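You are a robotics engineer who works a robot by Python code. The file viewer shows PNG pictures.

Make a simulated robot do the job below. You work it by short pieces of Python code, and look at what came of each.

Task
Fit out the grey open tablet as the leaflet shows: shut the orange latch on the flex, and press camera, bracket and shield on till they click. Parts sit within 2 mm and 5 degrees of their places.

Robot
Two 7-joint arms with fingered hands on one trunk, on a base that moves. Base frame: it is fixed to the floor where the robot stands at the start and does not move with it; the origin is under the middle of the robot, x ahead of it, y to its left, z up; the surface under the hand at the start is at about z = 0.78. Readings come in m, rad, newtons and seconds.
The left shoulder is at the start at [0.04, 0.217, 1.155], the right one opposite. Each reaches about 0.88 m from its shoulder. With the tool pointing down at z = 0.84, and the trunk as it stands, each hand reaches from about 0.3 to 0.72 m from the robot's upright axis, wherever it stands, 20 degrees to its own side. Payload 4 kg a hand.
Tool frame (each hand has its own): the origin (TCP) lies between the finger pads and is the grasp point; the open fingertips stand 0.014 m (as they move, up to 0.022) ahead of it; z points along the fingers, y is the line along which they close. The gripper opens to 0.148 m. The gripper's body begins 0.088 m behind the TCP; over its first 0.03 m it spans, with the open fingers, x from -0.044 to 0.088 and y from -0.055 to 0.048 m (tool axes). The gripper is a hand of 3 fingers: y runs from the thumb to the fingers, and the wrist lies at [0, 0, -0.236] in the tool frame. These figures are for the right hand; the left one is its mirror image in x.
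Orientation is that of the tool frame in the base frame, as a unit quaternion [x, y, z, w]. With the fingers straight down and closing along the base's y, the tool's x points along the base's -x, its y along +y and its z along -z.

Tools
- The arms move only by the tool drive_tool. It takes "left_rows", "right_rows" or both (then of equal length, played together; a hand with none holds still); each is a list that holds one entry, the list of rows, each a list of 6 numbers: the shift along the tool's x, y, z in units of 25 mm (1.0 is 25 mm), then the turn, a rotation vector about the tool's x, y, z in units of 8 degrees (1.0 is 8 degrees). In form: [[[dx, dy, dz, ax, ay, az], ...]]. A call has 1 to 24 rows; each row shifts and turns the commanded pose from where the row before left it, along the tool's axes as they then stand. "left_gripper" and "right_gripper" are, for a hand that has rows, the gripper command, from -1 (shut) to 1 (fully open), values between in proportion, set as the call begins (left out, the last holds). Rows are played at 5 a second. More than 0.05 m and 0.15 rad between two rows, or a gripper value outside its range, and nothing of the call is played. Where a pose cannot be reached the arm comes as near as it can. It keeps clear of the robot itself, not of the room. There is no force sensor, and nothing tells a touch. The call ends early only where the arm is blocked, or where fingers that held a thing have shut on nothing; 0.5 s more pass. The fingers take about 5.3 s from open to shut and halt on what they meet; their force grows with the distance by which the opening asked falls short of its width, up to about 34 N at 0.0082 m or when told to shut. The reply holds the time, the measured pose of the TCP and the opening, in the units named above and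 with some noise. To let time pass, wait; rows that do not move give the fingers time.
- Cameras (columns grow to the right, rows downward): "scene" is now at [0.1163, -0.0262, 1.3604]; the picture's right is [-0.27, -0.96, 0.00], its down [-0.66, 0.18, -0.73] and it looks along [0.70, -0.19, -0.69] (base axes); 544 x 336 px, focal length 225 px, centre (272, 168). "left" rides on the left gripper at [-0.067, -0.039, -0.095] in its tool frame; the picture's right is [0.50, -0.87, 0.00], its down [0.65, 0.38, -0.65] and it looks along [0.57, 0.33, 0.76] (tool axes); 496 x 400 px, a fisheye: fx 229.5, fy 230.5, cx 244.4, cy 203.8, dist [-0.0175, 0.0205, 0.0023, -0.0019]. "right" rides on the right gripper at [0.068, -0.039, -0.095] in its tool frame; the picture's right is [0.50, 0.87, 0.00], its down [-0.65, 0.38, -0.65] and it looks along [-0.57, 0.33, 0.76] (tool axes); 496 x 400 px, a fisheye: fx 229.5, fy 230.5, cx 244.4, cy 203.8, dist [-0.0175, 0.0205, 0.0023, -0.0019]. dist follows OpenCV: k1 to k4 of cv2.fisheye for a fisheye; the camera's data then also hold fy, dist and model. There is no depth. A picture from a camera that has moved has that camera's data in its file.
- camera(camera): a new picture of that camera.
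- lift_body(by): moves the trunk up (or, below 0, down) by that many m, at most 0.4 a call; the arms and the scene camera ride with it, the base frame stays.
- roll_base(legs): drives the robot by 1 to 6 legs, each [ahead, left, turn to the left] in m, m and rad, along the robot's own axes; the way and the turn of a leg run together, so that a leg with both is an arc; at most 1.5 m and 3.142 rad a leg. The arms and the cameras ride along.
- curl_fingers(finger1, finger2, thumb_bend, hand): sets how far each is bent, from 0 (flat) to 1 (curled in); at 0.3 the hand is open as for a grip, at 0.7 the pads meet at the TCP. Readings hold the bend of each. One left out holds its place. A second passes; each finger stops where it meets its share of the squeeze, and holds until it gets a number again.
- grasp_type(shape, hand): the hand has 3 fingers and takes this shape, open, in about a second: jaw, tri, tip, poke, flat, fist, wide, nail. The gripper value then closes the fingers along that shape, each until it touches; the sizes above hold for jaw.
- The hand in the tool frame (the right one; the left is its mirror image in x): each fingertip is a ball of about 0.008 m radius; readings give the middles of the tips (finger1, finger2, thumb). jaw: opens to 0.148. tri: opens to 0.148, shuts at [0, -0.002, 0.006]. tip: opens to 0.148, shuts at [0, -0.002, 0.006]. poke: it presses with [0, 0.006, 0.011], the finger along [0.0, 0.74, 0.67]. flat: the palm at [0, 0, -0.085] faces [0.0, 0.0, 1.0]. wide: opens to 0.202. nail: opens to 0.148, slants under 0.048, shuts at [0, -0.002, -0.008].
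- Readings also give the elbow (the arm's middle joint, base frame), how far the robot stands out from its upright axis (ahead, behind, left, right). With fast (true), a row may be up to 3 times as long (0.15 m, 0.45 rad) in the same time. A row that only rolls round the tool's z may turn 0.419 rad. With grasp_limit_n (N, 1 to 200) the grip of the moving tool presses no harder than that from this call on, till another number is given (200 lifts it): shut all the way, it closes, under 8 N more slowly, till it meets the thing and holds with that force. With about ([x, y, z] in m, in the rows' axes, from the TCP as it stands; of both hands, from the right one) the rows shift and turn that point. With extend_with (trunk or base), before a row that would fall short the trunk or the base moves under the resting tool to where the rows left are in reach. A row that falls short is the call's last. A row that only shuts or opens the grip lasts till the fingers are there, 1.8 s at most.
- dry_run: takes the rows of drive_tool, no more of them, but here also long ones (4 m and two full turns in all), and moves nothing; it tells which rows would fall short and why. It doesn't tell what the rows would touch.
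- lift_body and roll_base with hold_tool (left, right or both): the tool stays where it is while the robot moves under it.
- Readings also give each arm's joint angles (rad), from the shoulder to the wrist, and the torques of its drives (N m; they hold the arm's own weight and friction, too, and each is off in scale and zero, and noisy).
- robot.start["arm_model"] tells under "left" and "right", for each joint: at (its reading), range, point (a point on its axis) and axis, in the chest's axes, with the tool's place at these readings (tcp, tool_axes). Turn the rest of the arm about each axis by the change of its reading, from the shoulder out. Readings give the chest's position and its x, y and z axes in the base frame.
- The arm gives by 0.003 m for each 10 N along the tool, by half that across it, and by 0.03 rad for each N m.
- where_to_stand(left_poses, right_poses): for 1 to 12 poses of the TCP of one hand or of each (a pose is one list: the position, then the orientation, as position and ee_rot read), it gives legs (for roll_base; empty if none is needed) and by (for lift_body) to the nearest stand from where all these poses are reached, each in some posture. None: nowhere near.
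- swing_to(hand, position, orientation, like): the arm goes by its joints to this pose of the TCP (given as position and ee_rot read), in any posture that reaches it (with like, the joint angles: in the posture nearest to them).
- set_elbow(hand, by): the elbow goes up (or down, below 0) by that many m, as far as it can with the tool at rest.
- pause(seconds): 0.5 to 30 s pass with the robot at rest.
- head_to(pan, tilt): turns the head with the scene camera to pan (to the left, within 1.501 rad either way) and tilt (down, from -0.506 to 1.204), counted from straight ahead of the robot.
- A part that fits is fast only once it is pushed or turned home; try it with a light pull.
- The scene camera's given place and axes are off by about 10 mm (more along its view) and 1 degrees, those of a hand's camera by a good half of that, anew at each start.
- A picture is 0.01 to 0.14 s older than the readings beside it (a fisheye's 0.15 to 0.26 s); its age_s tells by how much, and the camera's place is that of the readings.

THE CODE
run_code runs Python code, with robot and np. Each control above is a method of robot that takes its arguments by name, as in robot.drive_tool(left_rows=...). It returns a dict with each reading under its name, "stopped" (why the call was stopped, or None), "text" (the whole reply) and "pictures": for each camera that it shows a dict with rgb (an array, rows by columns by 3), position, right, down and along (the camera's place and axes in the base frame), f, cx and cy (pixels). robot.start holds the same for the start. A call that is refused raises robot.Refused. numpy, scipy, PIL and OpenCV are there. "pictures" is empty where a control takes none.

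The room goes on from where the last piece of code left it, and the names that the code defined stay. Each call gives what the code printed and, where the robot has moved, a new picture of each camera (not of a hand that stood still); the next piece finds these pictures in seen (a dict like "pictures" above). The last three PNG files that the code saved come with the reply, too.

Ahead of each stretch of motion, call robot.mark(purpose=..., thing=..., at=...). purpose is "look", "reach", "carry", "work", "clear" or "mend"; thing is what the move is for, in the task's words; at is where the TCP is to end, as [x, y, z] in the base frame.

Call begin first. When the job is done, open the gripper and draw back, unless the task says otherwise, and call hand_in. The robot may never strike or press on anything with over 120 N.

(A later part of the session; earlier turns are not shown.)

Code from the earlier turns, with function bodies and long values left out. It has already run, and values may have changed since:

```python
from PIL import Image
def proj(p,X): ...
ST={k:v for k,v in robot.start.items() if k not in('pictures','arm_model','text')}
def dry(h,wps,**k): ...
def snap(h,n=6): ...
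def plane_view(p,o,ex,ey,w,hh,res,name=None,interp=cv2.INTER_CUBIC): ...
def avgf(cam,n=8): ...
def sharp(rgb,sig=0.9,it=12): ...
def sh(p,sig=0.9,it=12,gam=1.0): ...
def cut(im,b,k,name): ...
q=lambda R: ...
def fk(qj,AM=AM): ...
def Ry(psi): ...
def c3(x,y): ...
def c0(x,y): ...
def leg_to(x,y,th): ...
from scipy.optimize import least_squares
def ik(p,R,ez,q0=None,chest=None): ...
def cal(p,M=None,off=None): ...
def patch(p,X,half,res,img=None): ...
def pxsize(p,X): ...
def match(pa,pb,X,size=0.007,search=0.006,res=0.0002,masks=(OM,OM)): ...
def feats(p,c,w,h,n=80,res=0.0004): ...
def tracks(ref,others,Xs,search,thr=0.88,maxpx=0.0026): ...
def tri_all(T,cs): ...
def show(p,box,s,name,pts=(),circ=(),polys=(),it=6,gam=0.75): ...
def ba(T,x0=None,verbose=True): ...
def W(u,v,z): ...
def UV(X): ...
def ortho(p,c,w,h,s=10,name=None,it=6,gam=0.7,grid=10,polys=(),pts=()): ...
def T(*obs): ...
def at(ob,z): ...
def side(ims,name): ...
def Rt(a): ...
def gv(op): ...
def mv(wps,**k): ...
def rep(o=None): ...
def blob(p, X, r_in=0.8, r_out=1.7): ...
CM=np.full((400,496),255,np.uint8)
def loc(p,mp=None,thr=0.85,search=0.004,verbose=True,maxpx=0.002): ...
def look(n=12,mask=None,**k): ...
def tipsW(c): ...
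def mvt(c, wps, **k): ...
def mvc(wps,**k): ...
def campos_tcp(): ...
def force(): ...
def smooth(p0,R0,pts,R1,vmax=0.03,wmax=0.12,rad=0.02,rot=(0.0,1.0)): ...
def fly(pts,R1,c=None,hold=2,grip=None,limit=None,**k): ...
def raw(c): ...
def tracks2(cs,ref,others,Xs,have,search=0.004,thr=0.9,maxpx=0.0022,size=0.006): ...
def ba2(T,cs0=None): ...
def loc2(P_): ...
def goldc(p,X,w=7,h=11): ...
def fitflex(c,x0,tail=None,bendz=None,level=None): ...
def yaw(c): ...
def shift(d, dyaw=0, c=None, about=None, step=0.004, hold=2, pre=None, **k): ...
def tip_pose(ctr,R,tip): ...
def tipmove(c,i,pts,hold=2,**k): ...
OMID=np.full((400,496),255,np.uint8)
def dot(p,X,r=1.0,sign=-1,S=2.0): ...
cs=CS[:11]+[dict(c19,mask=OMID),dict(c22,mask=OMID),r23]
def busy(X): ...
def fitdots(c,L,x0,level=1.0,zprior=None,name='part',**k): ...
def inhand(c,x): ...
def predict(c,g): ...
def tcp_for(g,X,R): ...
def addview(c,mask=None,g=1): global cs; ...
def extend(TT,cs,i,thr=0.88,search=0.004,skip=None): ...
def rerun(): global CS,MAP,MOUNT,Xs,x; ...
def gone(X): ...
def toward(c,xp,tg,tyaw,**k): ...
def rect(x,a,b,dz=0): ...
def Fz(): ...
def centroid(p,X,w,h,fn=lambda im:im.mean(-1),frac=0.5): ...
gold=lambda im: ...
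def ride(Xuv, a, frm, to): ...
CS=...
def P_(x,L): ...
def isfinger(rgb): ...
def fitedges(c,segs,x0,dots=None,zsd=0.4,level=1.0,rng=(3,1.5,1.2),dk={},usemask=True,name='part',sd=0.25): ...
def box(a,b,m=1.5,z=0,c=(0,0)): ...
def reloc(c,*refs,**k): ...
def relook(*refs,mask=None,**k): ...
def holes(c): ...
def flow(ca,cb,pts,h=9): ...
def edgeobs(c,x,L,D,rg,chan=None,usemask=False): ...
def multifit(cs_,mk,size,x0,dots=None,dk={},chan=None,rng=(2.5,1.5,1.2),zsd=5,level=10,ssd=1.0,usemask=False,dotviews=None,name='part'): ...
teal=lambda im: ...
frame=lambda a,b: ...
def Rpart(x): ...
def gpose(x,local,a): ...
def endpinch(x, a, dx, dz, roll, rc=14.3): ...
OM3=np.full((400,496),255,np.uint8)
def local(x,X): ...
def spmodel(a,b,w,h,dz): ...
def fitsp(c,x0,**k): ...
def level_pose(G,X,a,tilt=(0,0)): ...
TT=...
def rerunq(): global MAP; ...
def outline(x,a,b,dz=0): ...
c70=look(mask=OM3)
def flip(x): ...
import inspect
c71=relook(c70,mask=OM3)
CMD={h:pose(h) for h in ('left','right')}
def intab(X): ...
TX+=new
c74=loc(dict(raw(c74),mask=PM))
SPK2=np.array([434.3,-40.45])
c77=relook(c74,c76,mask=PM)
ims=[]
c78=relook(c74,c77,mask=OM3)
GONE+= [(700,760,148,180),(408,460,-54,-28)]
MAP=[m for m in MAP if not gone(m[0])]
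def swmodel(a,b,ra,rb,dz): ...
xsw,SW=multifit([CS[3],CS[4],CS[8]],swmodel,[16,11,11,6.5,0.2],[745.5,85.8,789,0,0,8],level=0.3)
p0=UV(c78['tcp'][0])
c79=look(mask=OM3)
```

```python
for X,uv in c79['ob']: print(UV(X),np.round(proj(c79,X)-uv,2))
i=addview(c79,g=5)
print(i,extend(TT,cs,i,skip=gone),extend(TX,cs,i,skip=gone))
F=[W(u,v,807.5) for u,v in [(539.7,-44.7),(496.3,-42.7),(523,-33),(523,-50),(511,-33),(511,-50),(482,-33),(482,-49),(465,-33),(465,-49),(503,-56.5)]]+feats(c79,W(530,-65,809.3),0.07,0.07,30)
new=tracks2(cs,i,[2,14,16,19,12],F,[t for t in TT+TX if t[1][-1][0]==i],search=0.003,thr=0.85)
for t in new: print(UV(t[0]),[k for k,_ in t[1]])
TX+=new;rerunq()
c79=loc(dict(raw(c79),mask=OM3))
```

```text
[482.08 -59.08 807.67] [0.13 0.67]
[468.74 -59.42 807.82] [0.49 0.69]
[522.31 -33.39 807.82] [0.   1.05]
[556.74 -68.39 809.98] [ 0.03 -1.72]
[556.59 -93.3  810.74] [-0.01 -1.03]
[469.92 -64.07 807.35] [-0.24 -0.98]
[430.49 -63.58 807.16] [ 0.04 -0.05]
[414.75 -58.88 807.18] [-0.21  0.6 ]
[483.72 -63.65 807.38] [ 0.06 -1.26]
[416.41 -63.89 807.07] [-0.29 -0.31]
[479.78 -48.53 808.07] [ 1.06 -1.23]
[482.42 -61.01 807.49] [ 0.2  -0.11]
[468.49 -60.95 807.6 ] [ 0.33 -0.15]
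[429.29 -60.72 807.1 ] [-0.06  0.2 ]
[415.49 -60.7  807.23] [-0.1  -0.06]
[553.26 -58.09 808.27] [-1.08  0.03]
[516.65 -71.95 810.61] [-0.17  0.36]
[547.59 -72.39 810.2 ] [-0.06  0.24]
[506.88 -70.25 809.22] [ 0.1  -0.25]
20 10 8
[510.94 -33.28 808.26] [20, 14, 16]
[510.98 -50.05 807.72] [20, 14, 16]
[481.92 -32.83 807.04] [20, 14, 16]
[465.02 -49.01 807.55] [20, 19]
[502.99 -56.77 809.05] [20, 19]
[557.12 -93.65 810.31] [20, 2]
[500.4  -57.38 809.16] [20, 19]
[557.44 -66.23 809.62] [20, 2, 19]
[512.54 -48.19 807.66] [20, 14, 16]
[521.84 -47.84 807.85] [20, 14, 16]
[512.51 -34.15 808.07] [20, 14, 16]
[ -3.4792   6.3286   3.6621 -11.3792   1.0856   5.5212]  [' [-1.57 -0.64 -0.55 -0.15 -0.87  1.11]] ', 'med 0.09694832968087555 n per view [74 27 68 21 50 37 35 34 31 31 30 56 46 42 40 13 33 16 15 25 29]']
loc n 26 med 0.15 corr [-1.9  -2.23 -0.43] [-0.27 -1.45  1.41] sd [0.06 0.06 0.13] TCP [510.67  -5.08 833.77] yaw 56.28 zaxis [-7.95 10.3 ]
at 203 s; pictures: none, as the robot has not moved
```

```python
gold=lambda im:im[...,0]+im[...,1]-im[...,2]
PADS={}
for n,(u,v,w,h) in dict(c1=(539.7,-42,5,8),c2=(539.7,-47,5,8),s1=(496.3,-40,5,8),s2=(496.3,-45,5,8),b1=(483,-61,11,11),b2=(469.3,-61,11,11),b3=(429.3,-61,11,11),b4=(415.5,-61,11,11)).items():
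    r=[]
    for c in (c79,c74):
        try: r.append(at(centroid(c,(u,v,807.5),w,h,gold),807.5))
        except Exception as e: r.append(None)
    print(n,*r);PADS[n]=r[0]
PCAM=(PADS['c1']+PADS['c2'])/2;PSW=(PADS['s1']+PADS['s2'])/2;print(PCAM,PSW)
side([ortho(c79,(*PCAM[:2],809.3),30,30,20,grid=5,polys=[rect(np.r_[PCAM[:2],809.3,0,0,0],15.2,15.2)]),ortho(c79,(*PSW[:2],809.3),30,30,20,grid=5,polys=[rect(np.r_[PSW[:2],809.3,0,0,0],13.2,18.2)])],'a.png')
redc=lambda im:(im[...,0]-im[...,1])[...,None]
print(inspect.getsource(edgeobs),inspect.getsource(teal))
xs0=np.r_[745.6,85.7,789,0,0,8.5]
Image.fromarray(np.hstack([ortho(c,(745,85,789),30,30,15,grid=5,polys=[outline(xs0,16,11),outline(xs0,11.2,6.6),outline(xs0,16,11,-4)])[0] for c in (CS[3],CS[4],CS[8])])).save('b.png')
```

```text
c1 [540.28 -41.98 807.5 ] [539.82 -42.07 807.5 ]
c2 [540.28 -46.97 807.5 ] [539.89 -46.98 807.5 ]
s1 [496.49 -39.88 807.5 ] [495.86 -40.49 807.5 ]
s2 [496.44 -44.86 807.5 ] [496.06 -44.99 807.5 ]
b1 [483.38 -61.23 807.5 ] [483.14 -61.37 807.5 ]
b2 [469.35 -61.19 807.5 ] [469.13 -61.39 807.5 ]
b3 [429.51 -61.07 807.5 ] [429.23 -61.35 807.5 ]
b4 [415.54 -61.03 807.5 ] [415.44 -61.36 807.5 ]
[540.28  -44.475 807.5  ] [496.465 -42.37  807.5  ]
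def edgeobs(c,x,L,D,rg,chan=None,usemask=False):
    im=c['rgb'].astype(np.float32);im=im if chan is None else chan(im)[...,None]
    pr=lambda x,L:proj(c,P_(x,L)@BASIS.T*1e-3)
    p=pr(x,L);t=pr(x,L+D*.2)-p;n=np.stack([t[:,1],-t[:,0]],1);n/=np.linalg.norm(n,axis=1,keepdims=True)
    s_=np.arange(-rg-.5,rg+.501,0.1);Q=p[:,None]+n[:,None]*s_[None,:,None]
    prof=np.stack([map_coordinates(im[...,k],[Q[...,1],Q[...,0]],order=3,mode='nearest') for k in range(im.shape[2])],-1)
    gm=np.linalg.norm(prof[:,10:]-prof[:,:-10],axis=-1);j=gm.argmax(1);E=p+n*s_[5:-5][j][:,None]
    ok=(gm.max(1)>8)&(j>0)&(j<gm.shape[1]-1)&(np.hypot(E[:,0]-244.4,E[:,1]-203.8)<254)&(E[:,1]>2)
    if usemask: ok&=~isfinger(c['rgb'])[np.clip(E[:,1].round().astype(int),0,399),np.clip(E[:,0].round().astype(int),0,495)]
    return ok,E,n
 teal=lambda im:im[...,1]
at 203 s; pictures: a.png, b.png
```

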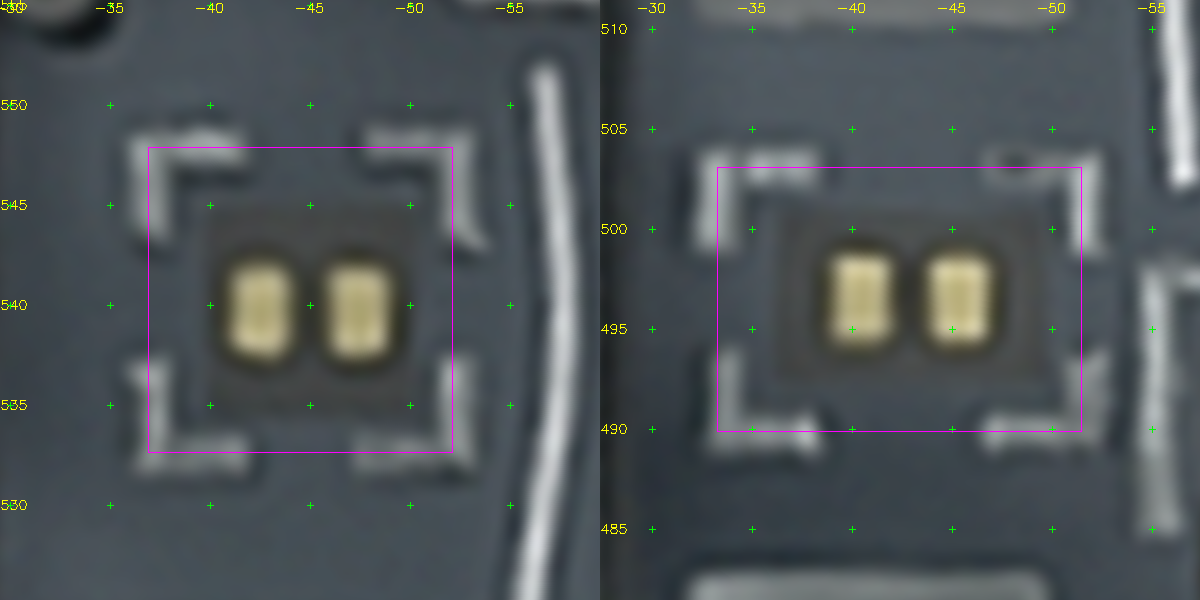

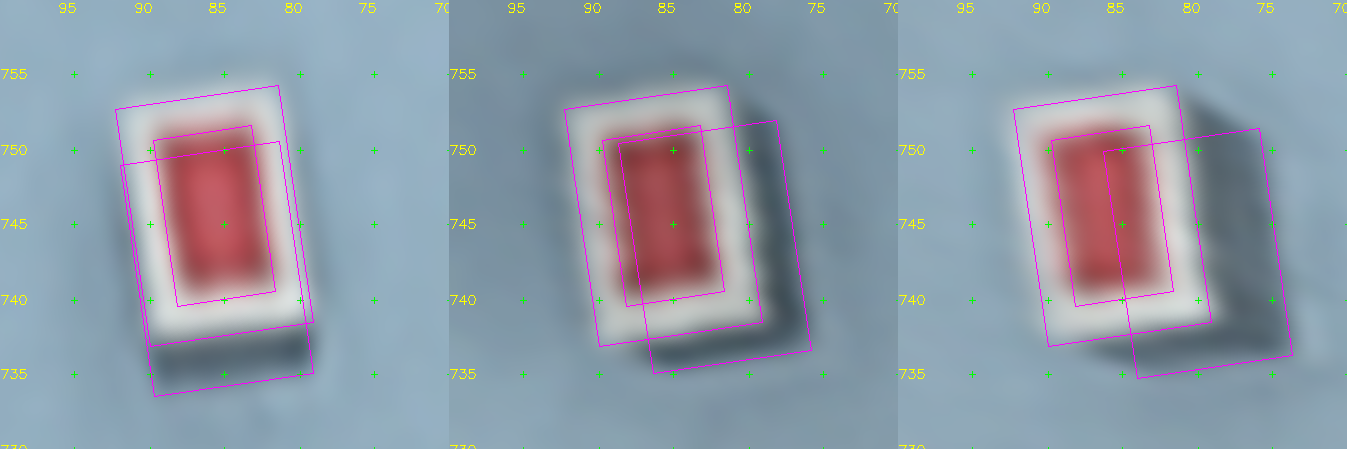

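```python
tg,Rg=gpose(xs0,[-2,0,13],30)
fly([(tg[0]-15,tg[1]-6,822),tg],Rg,c=c79,vmax=0.04,rad=0.03,grip=gv(0.022),hold=3)
c80=look(mask=OMID)
ortho(c80,(745,90,789),120,100,8,'a.png',polys=[outline(xs0,16,11)]);
```

```text
t 205.4 uvz [746.42  85.22 801.5 ] err [ 2.79 -0.18 -0.5 ] deg [-0.2   0.16 -0.07] open 0.0211 q [1.002, 0.731, -1.183, 1.082, -2.428, 1.637, 1.23] tau [15.74, 4.53, 6.07, 3.11, 0.0, 0.01, 0.0]
loc n 7 med 0.36 corr [ 0.59  0.36 -0.17] [-1.24  0.76  2.3 ] sd [0.1  0.1  0.15] TCP [747.01  85.59 801.33] yaw 38.56 zaxis [-3.56 -4.72]
at 205 s; pictures: scene, right, a.png
```

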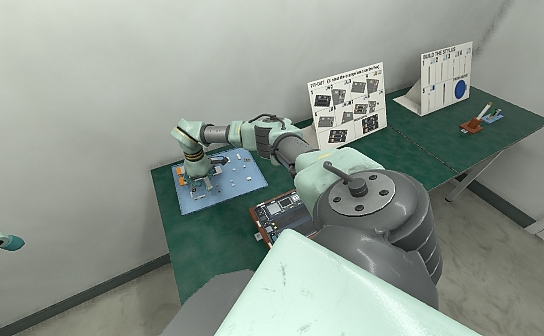

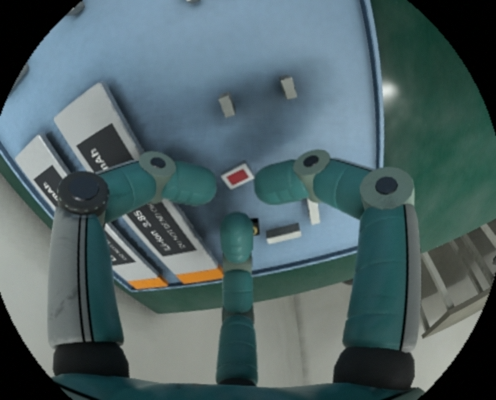

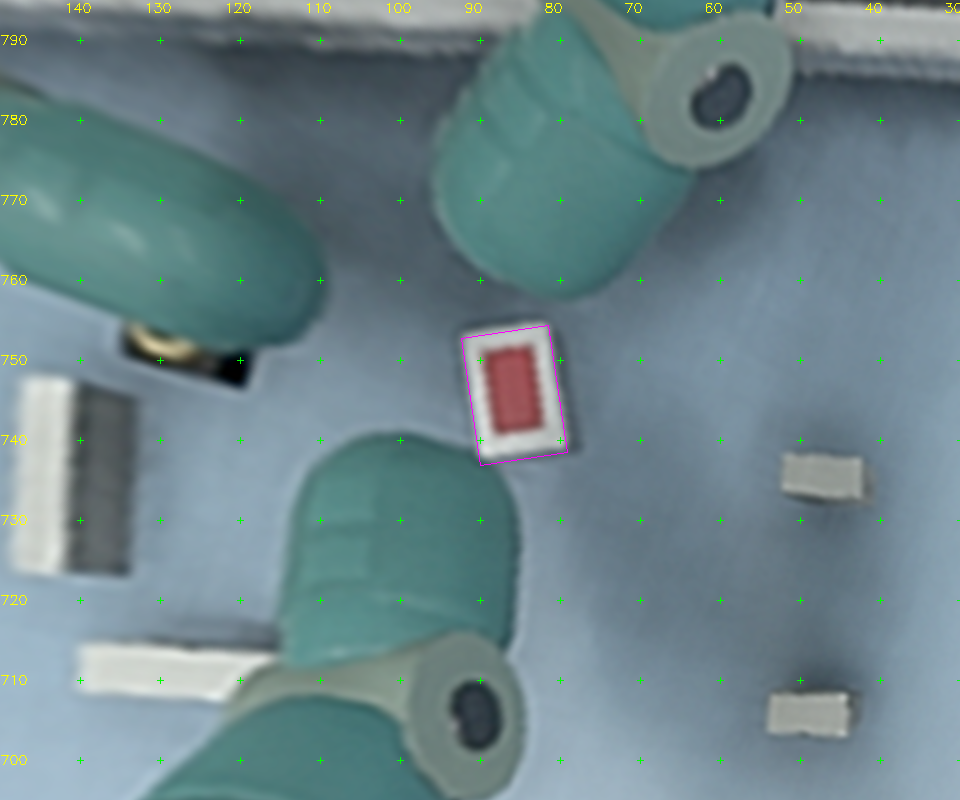

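```python
x_,SW=multifit([c80,CS[3],CS[4],CS[8]],swmodel,[16,11,11.2,6.6,0.3],xs0,level=0.3,rng=(1.0,0.8,0.8),zsd=0.3,ssd=0.3)
def fitsw(c,x0,**k): return multifit([c],swmodel,SW,x0,ssd=0.02,rng=(1.8,1.2,0.8),usemask=True,**k)[0]
x80=fitsw(c80,x_,zsd=0.2,level=0.3)
assert np.linalg.norm(x80[:3]-xs0[:3])<1.2
x80[2:5]=[789,0,0]
tg,Rg=gpose(x80,[-2,0,-2.6],30)
fly([(tg[0],tg[1],tg[2]+7),tg],Rg,c=c80,vmax=0.006,rad=0.004,hold=2)
c81=relook(c80,mask=OMID)
x81=fitsw(c81,x80,zsd=0.2,level=0.3)
print(local(x80,c81['tcp'][0]),[local(x80,t) for t in tipsW(c81)])
show(c81,(150,110,330,260),5,'a.png',polys=[[W(*p) for p in outline(x80,16,11)]]);
```

```text
part [745.86  85.6  789.08   0.47   0.27   8.79  16.34  10.88  10.59   6.33   0.28] sd [0.03 0.02 0.03 0.23 0.23 0.22] n [58, 66, 66, 57] med 0.11
part [746.19  85.78 788.85   0.49   0.71   9.41  16.32  10.87  10.6    6.34   0.28] sd [0.06 0.11 0.18 0.25 0.27 0.31] n [59] med 0.1
t 206.9 uvz [743.1   86.63 787.6 ] err [-1.12  1.18  1.2 ] deg [-0.06 -0.41 -0.51] open 0.0211 q [0.97, 0.723, -1.175, 1.075, -2.431, 1.593, 1.241] tau [15.55, 5.64, 5.89, 2.98, 0.0, 0.02, -0.01]
loc n 8 med 0.31 corr [ 2.01 -1.16 -1.35] [0.18 0.56 6.1 ] sd [0.09 0.13 0.1 ] TCP [745.11  85.48 786.25] yaw 39.25 zaxis [ 6.57 -0.89]
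part [746.22  85.74 788.87   0.21   0.46   9.7   16.32  10.88  10.6    6.35   0.26] sd [0.07 0.13 0.17 0.24 0.25 0.31] n [56] med 0.1
[-1.12 -0.12 -2.75] [array([-19.02,  -0.55,   5.54]), array([ 7.19, 15.87,  5.57]), array([  8.67, -16.26,   4.94])]
at 207 s; pictures: scene, right, a.png
```

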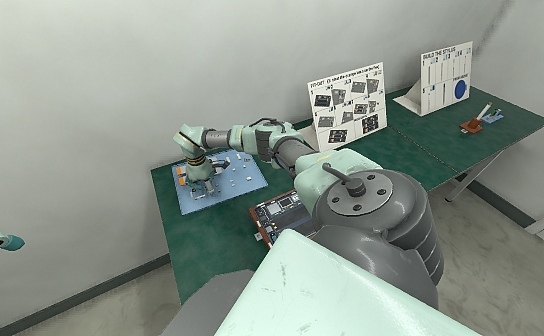

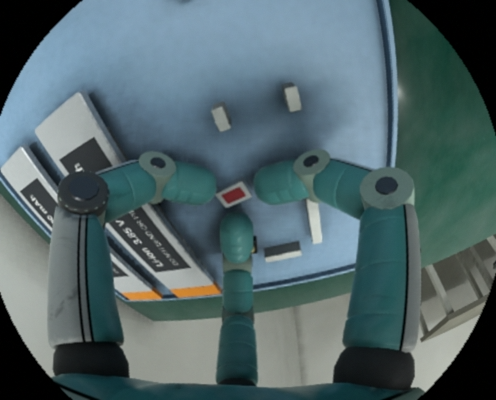

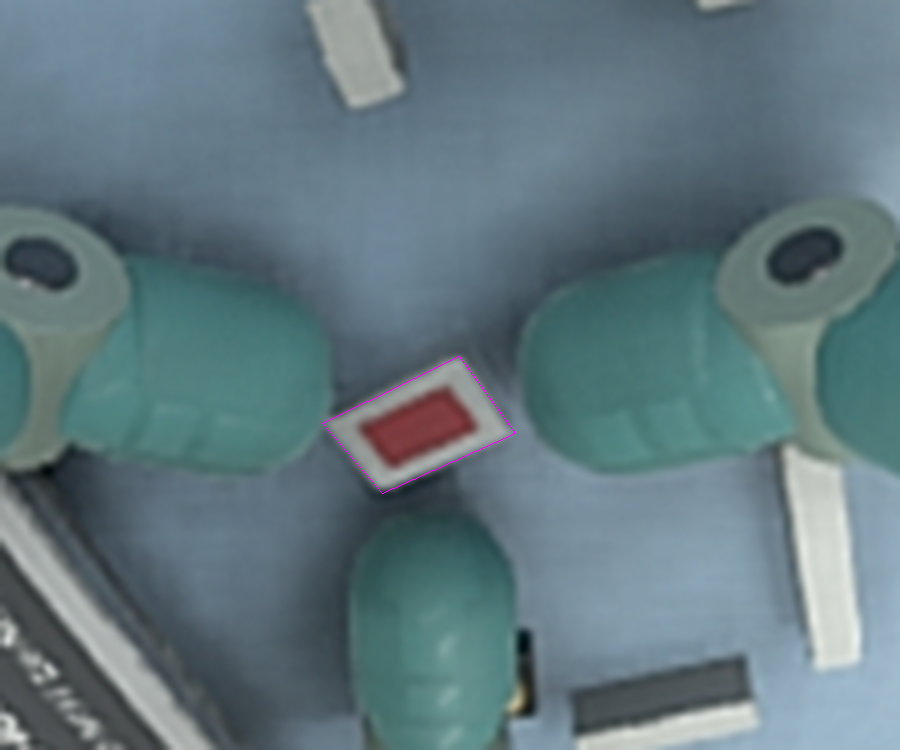

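```python
mvc([],grip=-1,limit=5,hold=2)
c82=relook(c81,c80,mask=OMID)
x82=fitsw(c82,x81,zsd=0.5,level=2)
print(local(x82,c82['tcp'][0]),[local(x82,t) for t in tipsW(c82)])
show(c82,(150,110,330,260),5,'a.png',polys=[[W(*p) for p in outline(x82,16,11)]]);
```

```text
t 208.6 uvz [743.02  86.52 788.1 ] err [-1.2   1.06  1.7 ] deg [-0.06 -0.41 -0.51] open 0.0076 q [0.97, 0.724, -1.175, 1.075, -2.431, 1.593, 1.241] tau [15.48, 4.84, 5.75, 2.82, 0.1, 0.07, -0.06]
loc n 19 med 0.13 corr [ 1.64 -1.15 -1.52] [0.03 0.55 5.83] sd [0.05 0.08 0.06] TCP [744.66  85.37 786.58] yaw 39.23 zaxis [ 6.58 -1.04]
part [745.93  86.43 788.73  -2.04   0.59   8.26  16.34  10.88  10.59   6.34   0.28] sd [0.38 0.38 0.5  1.74 1.98 2.53] n [8] med 0.05
[-1.38 -0.8  -2.2 ] [array([-10.67,  -0.48,   6.52]), array([ 2.96, 11.71,  5.1 ]), array([  5.64, -12.92,   4.17])]
at 209 s; pictures: scene, right, a.png
```

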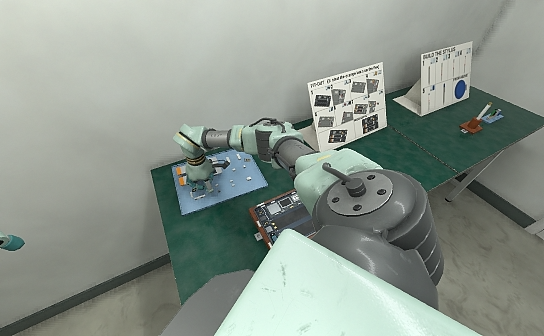

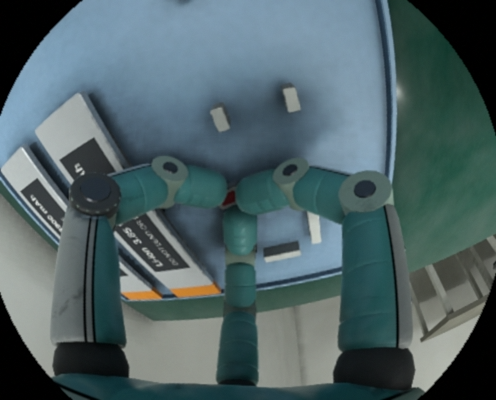

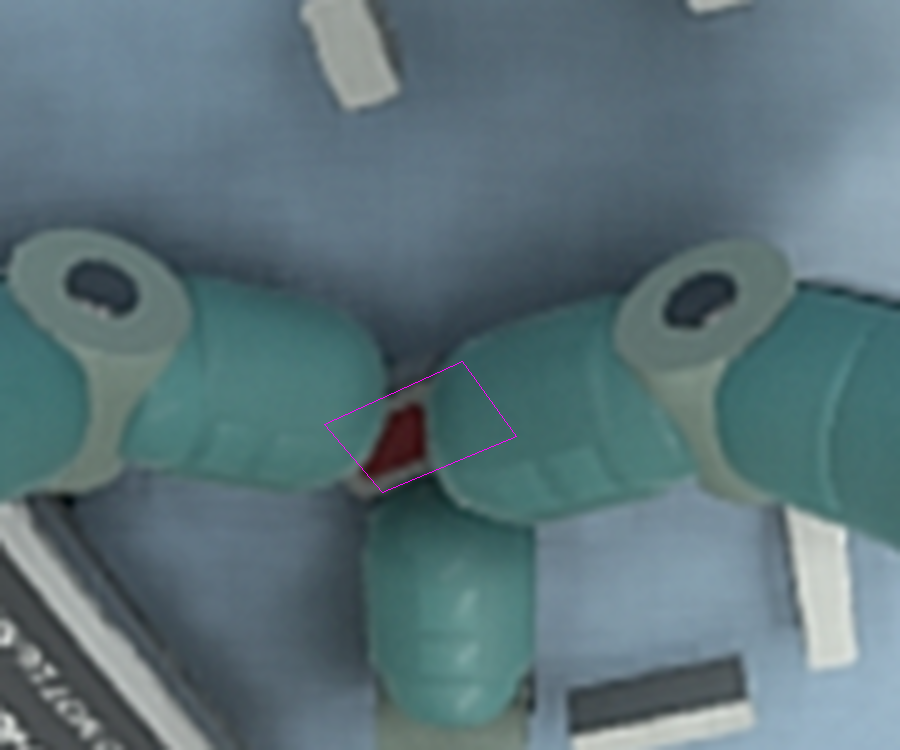

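```python
robot.mark(purpose='carry',thing='switch',at=list(W(PSW[0],PSW[1]-2,809)))
c82=loc(dict(snap('right',40),mask=CM),mp=[(X,c80) for X,_ in MAP])
shift((0,0,9),c=c82,step=0.003,hold=2)
c83=reloc(dict(snap('right',40),mask=CM),c80,c82)
G3=inhand(c82,np.r_[x81[:3],0,0,x81[5]]);xp=predict(c83,G3);print(xp)
side([ortho(c82,(746,85.7,789),30,30,22,grid=5,gam=0.45,polys=[outline(x81,16,11),outline(x81,10.6,6.3,.3)]),ortho(c83,tuple(xp[:3]),30,30,22,grid=5,gam=0.45,polys=[outline(xp,16,11),outline(xp,10.6,6.3,.3)])],'a.png')
```

```text
loc n 8 med 0.27 corr [ 1.64 -1.14 -1.52] [0.14 0.47 5.71] sd [0.08 0.13 0.1 ] TCP [744.66  85.38 786.58] yaw 39.23 zaxis [ 6.66 -0.93]
t 209.7 uvz [743.02  84.89 795.7 ] err [-1.64 -0.49  0.12] deg [-0.01 -0.03 -0.33] open 0.0069 q [0.983, 0.737, -1.18, 1.101, -2.431, 1.614, 1.244] tau [16.12, 5.5, 6.13, 2.97, 0.05, 0.12, -0.06]
loc n 19 med 0.14 corr [ 1.62  0.38 -1.06] [-0.35 -0.39  3.98] sd [0.05 0.09 0.07] TCP [744.64  85.27 794.64] yaw 39.13 zaxis [ 7.51 -1.44]
[746.2     85.63   796.93    -0.0282  -0.049    9.5993]
at 210 s; pictures: scene, right, a.png
```

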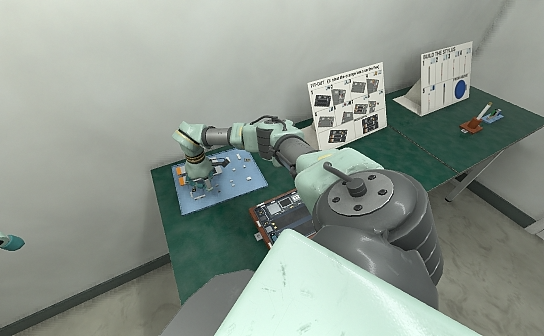

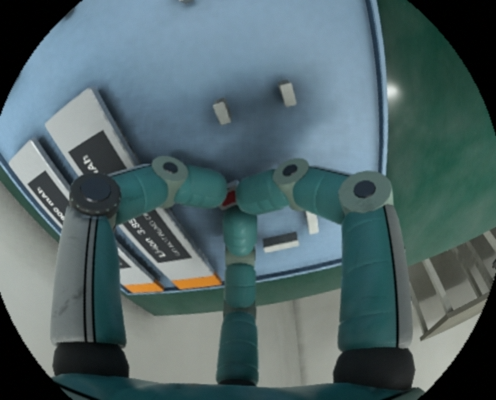

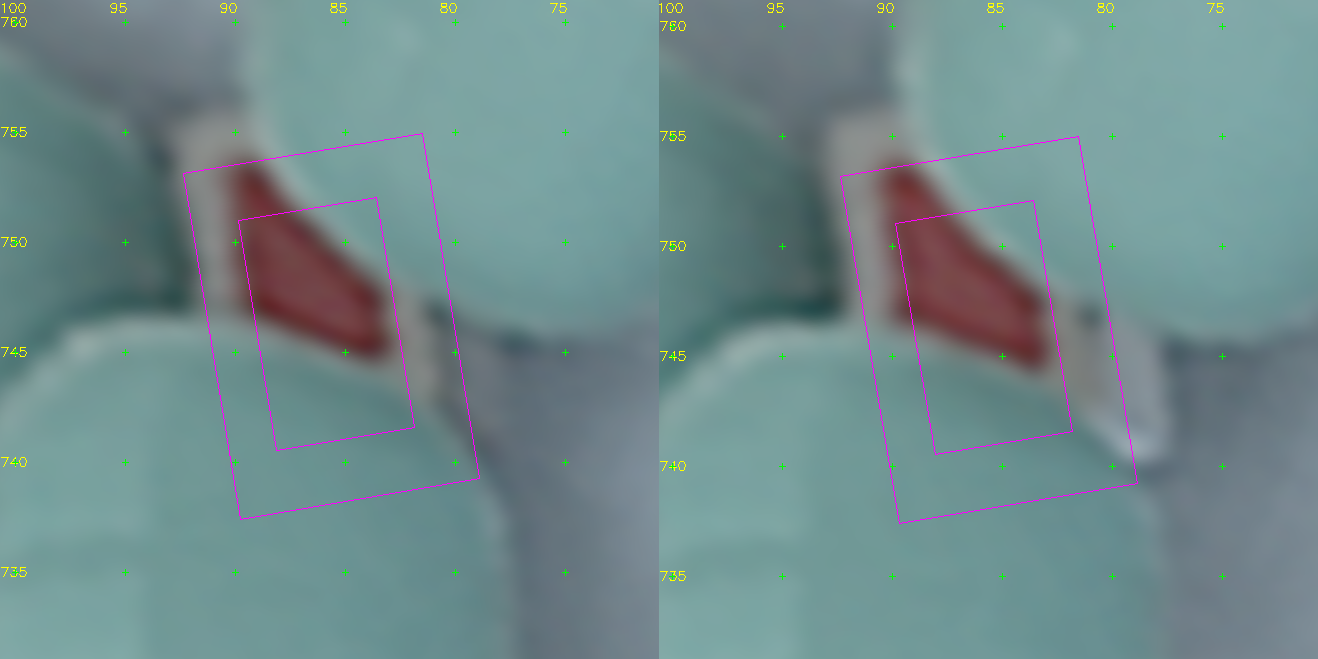

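```python
def pickfit(c,zpl,pts,lines,x0,zsd=0.3,level=1.0):
    # pts: (local xyz,(u,v) on plane zpl); lines: ((localA,localB),(u,v))
    cp=UV(c['position']).astype(float)
    def pp(X): return (cp+(X-cp)*(zpl-cp[2])/(X[2]-cp[2]))[:2]
    def f(x):
        r=[]
        for L,o in pts: r+=list((pp(P_(x,L)[0])-o)/0.25)
        for (A,B),o in lines:
            a,b=pp(P_(x,A)[0]),pp(P_(x,B)[0]);d=(b-a)/np.linalg.norm(b-a);e=np.array(o)-a;r.append((d[0]*e[1]-d[1]*e[0])/0.15)
        return np.r_[r,(x[2]-x0[2])/zsd,(x[3:5]-x0[3:5])/level]
    r=least_squares(f,np.array(x0,float));print(np.round(r.x,2),np.round(np.sqrt(np.diag(np.linalg.inv(r.jac.T@r.jac))),2),np.round(r.fun,1));return r.x
Lt=([8,5.5,0],[-8,5.5,0]);Lr=([5,3.3,.3],[-5,3.3,.3]);Rr=([5,-3.3,0],[-5,-3.3,0]);Rb=([8,-5.5,-4],[-8,-5.5,-4]);Fr=([5.5,3,.3],[5.5,-3,.3])
x83=pickfit(c83,xp[2],[([8,5.5,0],(755.7,93.1)),([-8,-5.5,-4],(740.2,77.2))],[(Lt,(752,92.6)),(Lt,(747,92.05)),(Lr,(753,90.6)),(Lr,(747.5,90.1)),(Rr,(746,82.95)),(Rb,(745,77.7)),(Rb,(742,77.35)),(Fr,(753.7,89.7))],xp)
side([ortho(c83,tuple(xp[:3]),30,30,22,grid=5,gam=0.45,it=12),ortho(c83,tuple(xp[:3]),30,30,22,grid=5,gam=0.45,polys=[outline(x83,16,11),outline(x83,11,6.6,.3),outline(x83,16,11,-4)])],'a.png')
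print([local(x83,t) for t in tipsW(c83)])
```

```text
[748.4   86.34 797.12   0.14  -0.04   8.64] [0.17 0.22 0.29 0.84 0.92 0.83] [-0.5  0.2  0.1  0.2  0.  -1.4  0.9 -1.3 -1.3  1.8  1.1 -0.2  0.6  0.2  0. ]
[array([-12.85,   0.1 ,   5.76]), array([ 0.67, 12.23,  4.29]), array([  3.13, -12.44,   4.22])]
at 210 s; pictures: a.png
```

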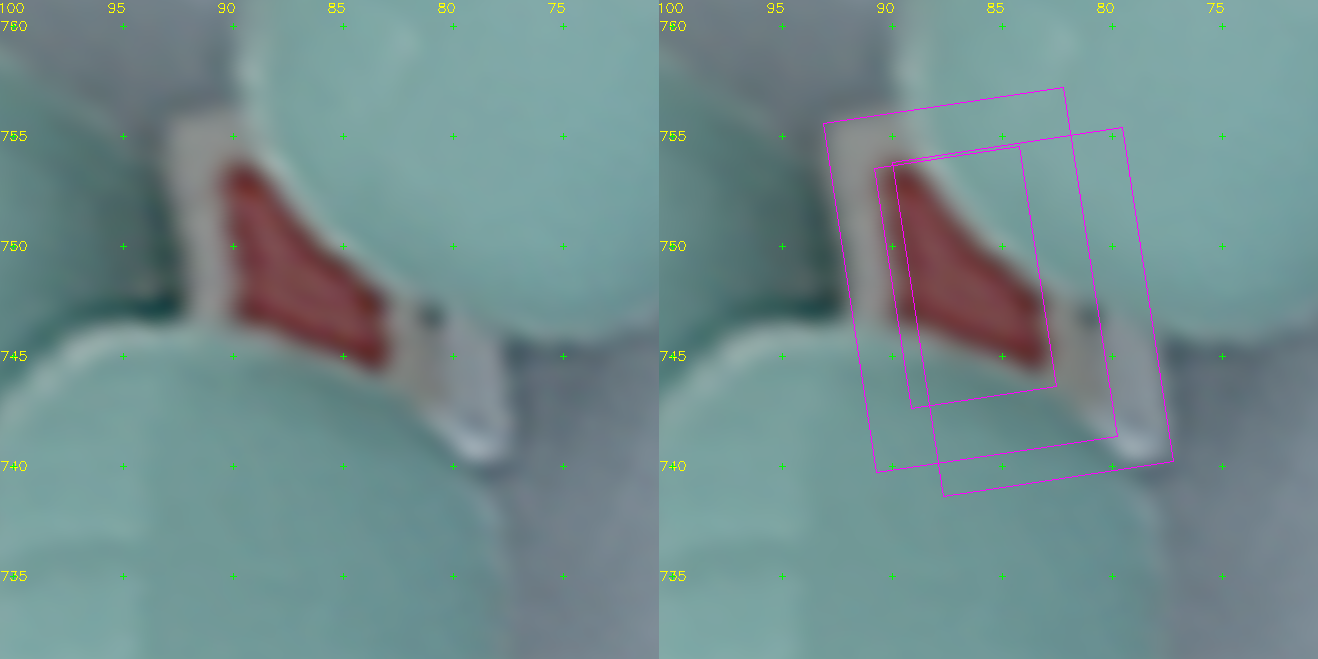

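```python
x83[5]=8.2;G3=inhand(c83,x83)
GONE+=[(730,762,72,100)];MAP=[m for m in MAP if not gone(m[0])]
# local map of the tablet's left side, from the passing view
LM=[(W(*PADS[k]),c79) for k in ('b1','b2','b3','b4')]+[(W(*PCAM),c79)]+[(W(u,v,807.5),c79) for u,v in [(523.5,-32.5),(523.5,-50),(511,-32.5),(511,-50),(482,-32.5),(482,-49),(465,-32.5),(465,-49)]]+[(X,c79) for X,r in MAP if UV(X)[0]>503 and intab(X) and -95<UV(X)[1]<-52]
print([UV(X) for X,_ in LM])
tg,Rg=level_pose(G3,(PSW[0],PSW[1],819),90);p0=UV(c83['tcp'][0])
pts=[(p0[0],p0[1],826),(tg[0]+8,tg[1]+4,834),tg]
CMD['right']=(c83['tcp'][0].copy(),c83['tcp'][1].copy())
wps=smooth(*CMD['right'],[W(*p) for p in pts],Rg,vmax=0.04,rad=0.025,wmax=0.14);dry('right',wps,step=0.049,astep=0.149)
```

```text
[array([483.38, -61.23, 807.5 ]), array([469.35, -61.19, 807.5 ]), array([429.51, -61.07, 807.5 ]), array([415.54, -61.03, 807.5 ]), array([540.28, -44.48, 807.5 ]), array([523.5, -32.5, 807.5]), array([523.5, -50. , 807.5]), array([511. , -32.5, 807.5]), array([511. , -50. , 807.5]), array([482. , -32.5, 807.5]), array([482. , -49. , 807.5]), array([465. , -32.5, 807.5]), array([465. , -49. , 807.5]), array([556.87, -68.4 , 810.12]), array([556.8 , -93.04, 810.66]), array([557.02, -93.43, 810.64]), array([556.72, -93.42, 810.79]), array([557.45, -53.22, 810.46]), array([516.66, -72.12, 810.85]), array([547.57, -72.56, 810.5 ]), array([507.09, -70.16, 809.17]), array([503.2 , -56.88, 809.13]), array([557.06, -93.73, 810.54]), array([557.55, -66.48, 809.88])]
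16 every row is in reach
right fingertips at the last pose, as now bent (base frame): [[0.476, -0.146, 0.827], [0.467, -0.13, 0.826], [0.491, -0.132, 0.826]]
at 210 s; pictures: scene
```

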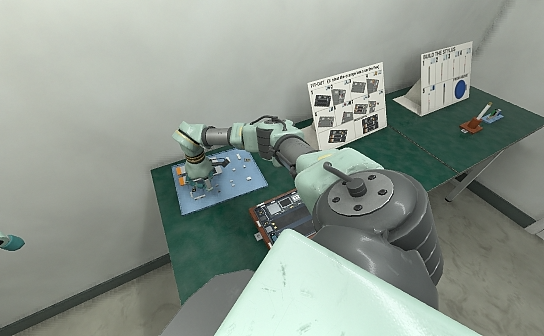

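```python
fly(pts,Rg,c=c83,vmax=0.04,rad=0.025,wmax=0.14,hold=3)
c84=loc(dict(snap('right',30),mask=CM),mp=LM,thr=0.8)
xp=predict(c84,G3);print(xp)
for X,uv in c84['ob']: print(UV(X),np.round(proj(c84,X)-uv,2))
side([ortho(c84,(510,-60,807.5),80,110,8,gam=0.5),ortho(c84,tuple(xp[:3]),30,40,22,grid=5,gam=0.45,polys=[outline(xp,16,11),outline(xp,11,6.6,.3),outline(xp,16,11,-4)])],'a.png')
```

```text
t 213.6 uvz [495.26 -46.6  819.4 ] err [-1.73 -0.35  2.88] deg [-0.1   0.29 -0.06] open 0.0069 q [0.73, 1.37, -1.414, 2.234, -2.532, 1.368, 0.56] tau [5.56, 8.92, 5.65, 3.48, 0.07, 0.07, -0.04]
loc n 11 med 0.21 corr [ 0.38  0.31 -0.08] [0.19 2.74 3.01] sd [0.05 0.05 0.13] TCP [495.64 -46.29 819.32] yaw 121.03 zaxis [-2.94  4.66]
[495.13   -42.41   821.8     -0.0855   0.4455  90.1095]
[429.51 -61.07 807.5 ] [-0.03  0.11]
[415.54 -61.03 807.5 ] [-0.02  0.09]
[540.28 -44.48 807.5 ] [0.27 0.05]
[556.87 -68.4  810.12] [ 0.23 -0.71]
[556.8  -93.04 810.66] [-0.13  0.06]
[557.02 -93.43 810.64] [-0.16 -0.02]
[556.72 -93.42 810.79] [-0.05  0.21]
[516.66 -72.12 810.85] [0.38 0.83]
[547.57 -72.56 810.5 ] [-0.05 -0.2 ]
[557.06 -93.73 810.54] [-0.18 -0.11]
[557.55 -66.48 809.88] [ 0.13 -0.99]
Traceback (most recent call last):
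  File "code134", line 5, in <module>
    side([ortho(c84,(510,-60,807.5),80,110,8,gam=0.5),ortho(c84,tuple(xp[:3]),30,40,22,grid=5,gam=0.45,polys=[outline(xp,16,11),outline(xp,11,6.6,.3),outline(xp,16,11,-4)])],'a.png')
    ~~~~^^^^^^^^^^^^^^^^^^^^^^^^^^^^^^^^^^^^^^^^^^^^^^^^^^^^^^^^^^^^^^^^^^^^^^^^^^^^^^^^^^^^^^^^^^^^^^^^^^^^^^^^^^^^^^^^^^^^^^^^^^^^^^^^^^^^^^^^^^^^^^^^^^^^^^^^^^^^^^^^^^^^^^^^^^^^^^
  File "code23", line 24, in side
    def side(ims,name): Image.fromarray(np.hstack([i[0] if isinstance(i,tuple) else i for i in ims])).save(name)
                                        ~~~~~~~~~^^^^^^^^^^^^^^^^^^^^^^^^^^^^^^^^^^^^^^^^^^^^^^^^^^^
ValueError: all the input array dimensions except for the concatenation axis must match exactly, but along dimension 0, the array at index 0 has size 880 and the array at index 1 has size 879
at 214 s; pictures: scene, right
```

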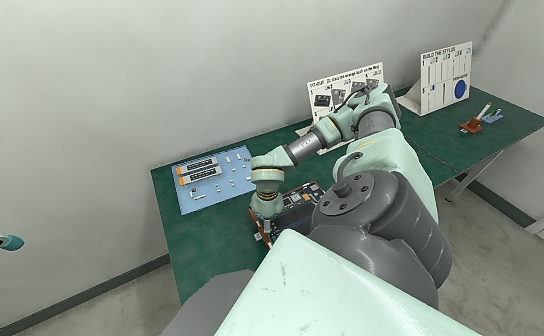

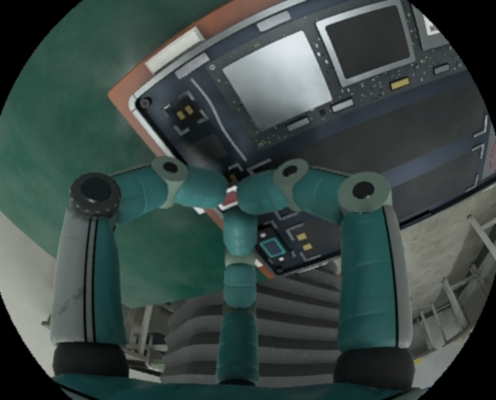

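```python
def side(ims,name):
    ims=[i[0] if isinstance(i,tuple) else i for i in ims];h=max(i.shape[0] for i in ims)
    Image.fromarray(np.hstack([np.pad(i,((0,h-i.shape[0]),(0,0),(0,0))) for i in ims])).save(name)
def pads2(P): return [rect(np.r_[P[0],P[1]+d,807.5,0,0,0],4,3) for d in (2.5,-2.5)]
side([ortho(c84,(518,-50,807.5),50,70,13,gam=0.5,polys=pads2(PSW)+pads2(PCAM)+[rect(np.r_[PSW[:2],809.3,0,0,0],13.2,18.2)]),ortho(c84,tuple(xp[:3]),30,40,22,grid=5,gam=0.45,polys=[outline(xp,16,11),outline(xp,11,6.6,.3),outline(xp,16,11,-4)])],'a.png')
```

```text
at 214 s; pictures: a.png
```

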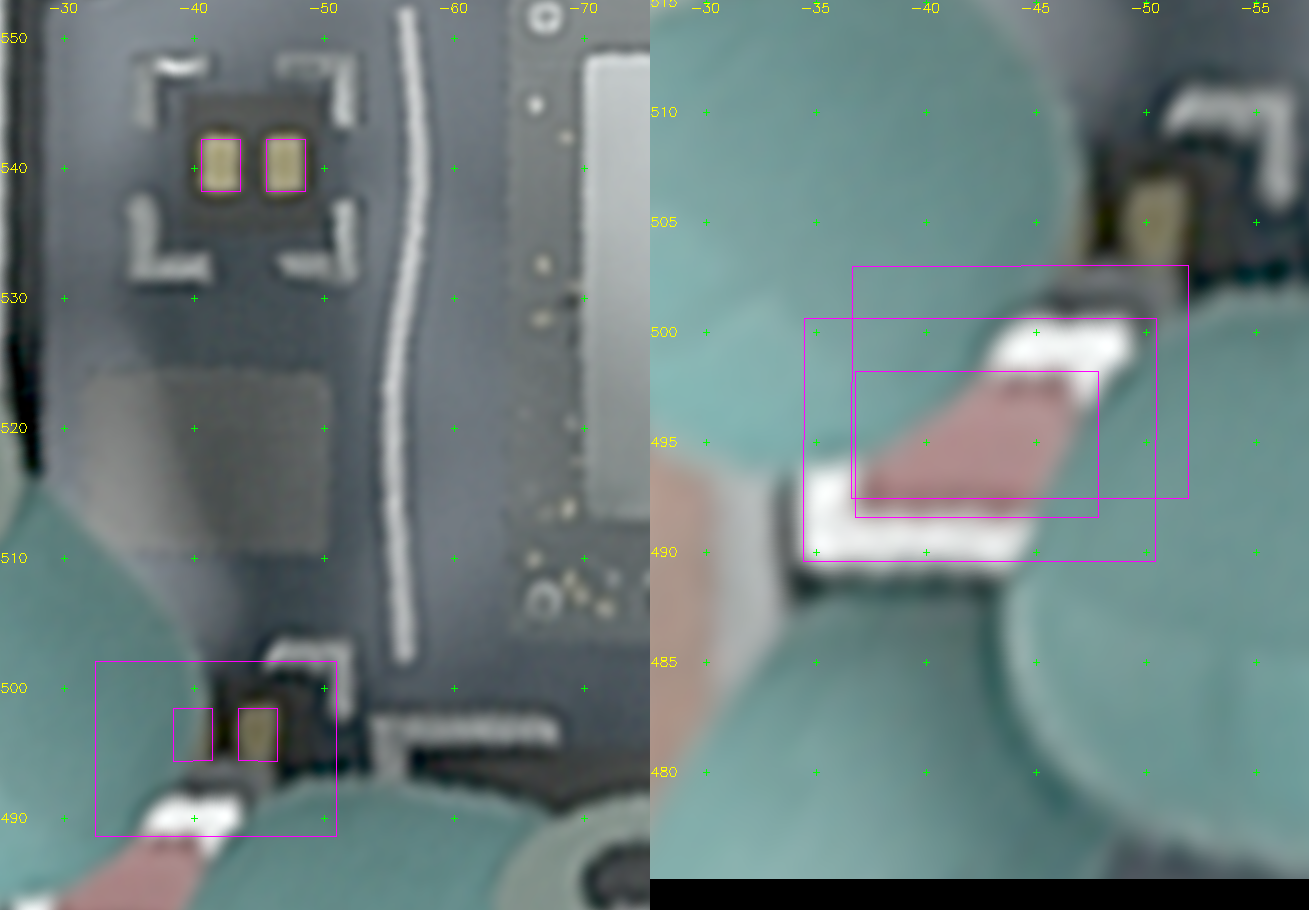

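```python
LM84=[(W(*PCAM),c84)]+[(X,c84) for X,r in MAP if intab(X) and UV(X)[0]>503 and -200<UV(X)[1]<-52]+[(W(*PADS[k]),c84) for k in ('b3','b4')]
toward(c84,xp,(PSW[0]+0.1,PSW[1],814.3),90,step=0.003,pre=4)
c85=look(mp=LM84)
xp=predict(c85,G3);print(xp)
side([ortho(c85,(518,-50,807.5),50,70,13,gam=0.5,polys=pads2(PSW)+pads2(PCAM)+[rect(np.r_[PSW[:2],809.3,0,0,0],13.2,18.2)]),ortho(c85,tuple(xp[:3]),30,40,22,grid=5,gam=0.45,polys=[outline(xp,16,11),outline(xp,11,6.6,.3),outline(xp,16,11,-4)])],'a.png')
```

```text
t 214.7 uvz [497.53 -45.67 811.7 ] err [ 0.46  0.59 -0.12] deg [-0.01 -0.16 -0.06] open 0.0076 q [0.717, 1.356, -1.417, 2.211, -2.538, 1.351, 0.564] tau [5.65, 8.91, 5.18, 3.41, -0.06, 0.1, -0.07]
loc n 22 med 0.08 corr [-0.28 -0.48 -0.  ] [0.58 2.07 2.5 ] sd [0.04 0.02 0.09] TCP [497.25 -46.15 811.7 ] yaw 121.01 zaxis [-2.27  5.04]
[496.74   -42.27   814.18    -0.0633   0.4071  90.0799]
at 215 s; pictures: scene, right, a.png
```

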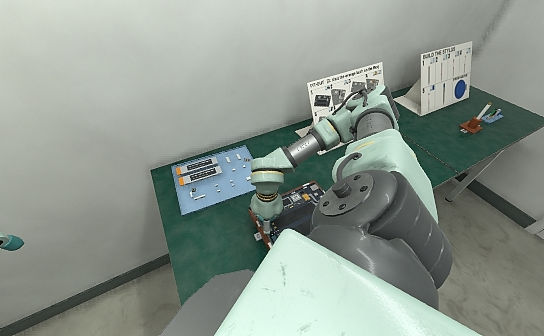

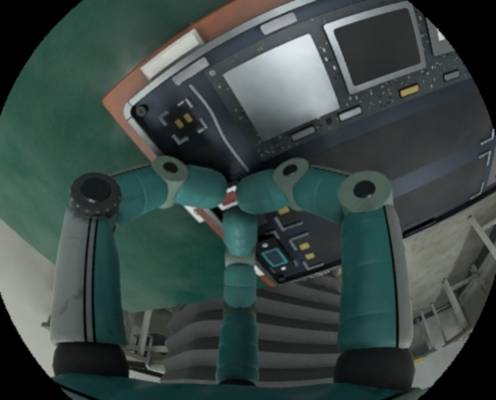

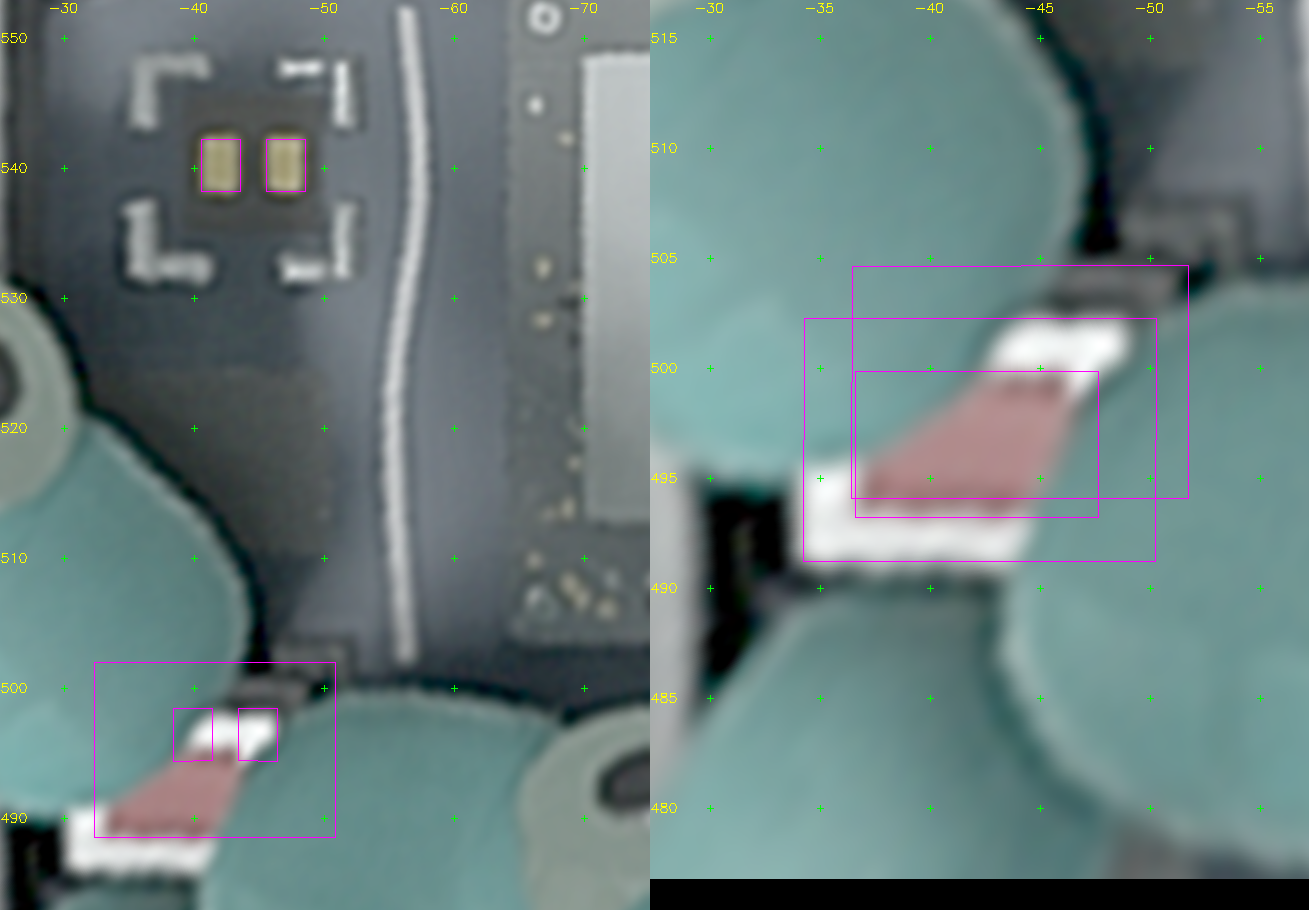

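```python
TAU0=np.array(ST['right_joint torques'])
shift((-0.15,-0.1,-2.3),step=0.0012,hold=2)
c86=look(mp=LM84)
xp=predict(c86,G3);print(xp,Fz())
side([ortho(c86,(518,-50,807.5),50,70,13,gam=0.5,polys=pads2(PSW)+pads2(PCAM)+[rect(np.r_[PSW[:2],809.3,0,0,0],13.2,18.2)]),ortho(c86,tuple(xp[:3]),30,40,22,grid=5,gam=0.45,polys=[outline(xp,16,11),outline(xp,11,6.6,.3),outline(xp,16,11,-4)])],'a.png')
```

```text
t 215.7 uvz [495.23 -45.9  809.6 ] err [-1.69  0.46  0.08] deg [-0.01 -0.16 -0.06] open 0.0077 q [0.714, 1.356, -1.419, 2.21, -2.541, 1.347, 0.567] tau [6.17, 8.71, 5.07, 3.3, 0.12, 0.13, -0.11]
loc n 22 med 0.06 corr [ 1.64 -0.36  0.16] [0.91 1.61 1.27] sd [0.04 0.02 0.09] TCP [496.88 -46.25 809.76] yaw 120.93 zaxis [-1.8   5.37]
[496.37   -42.37   812.24    -0.044    0.3807  90.0095] [-0.6 -0.5  0.4]
at 216 s; pictures: scene, a.png
```

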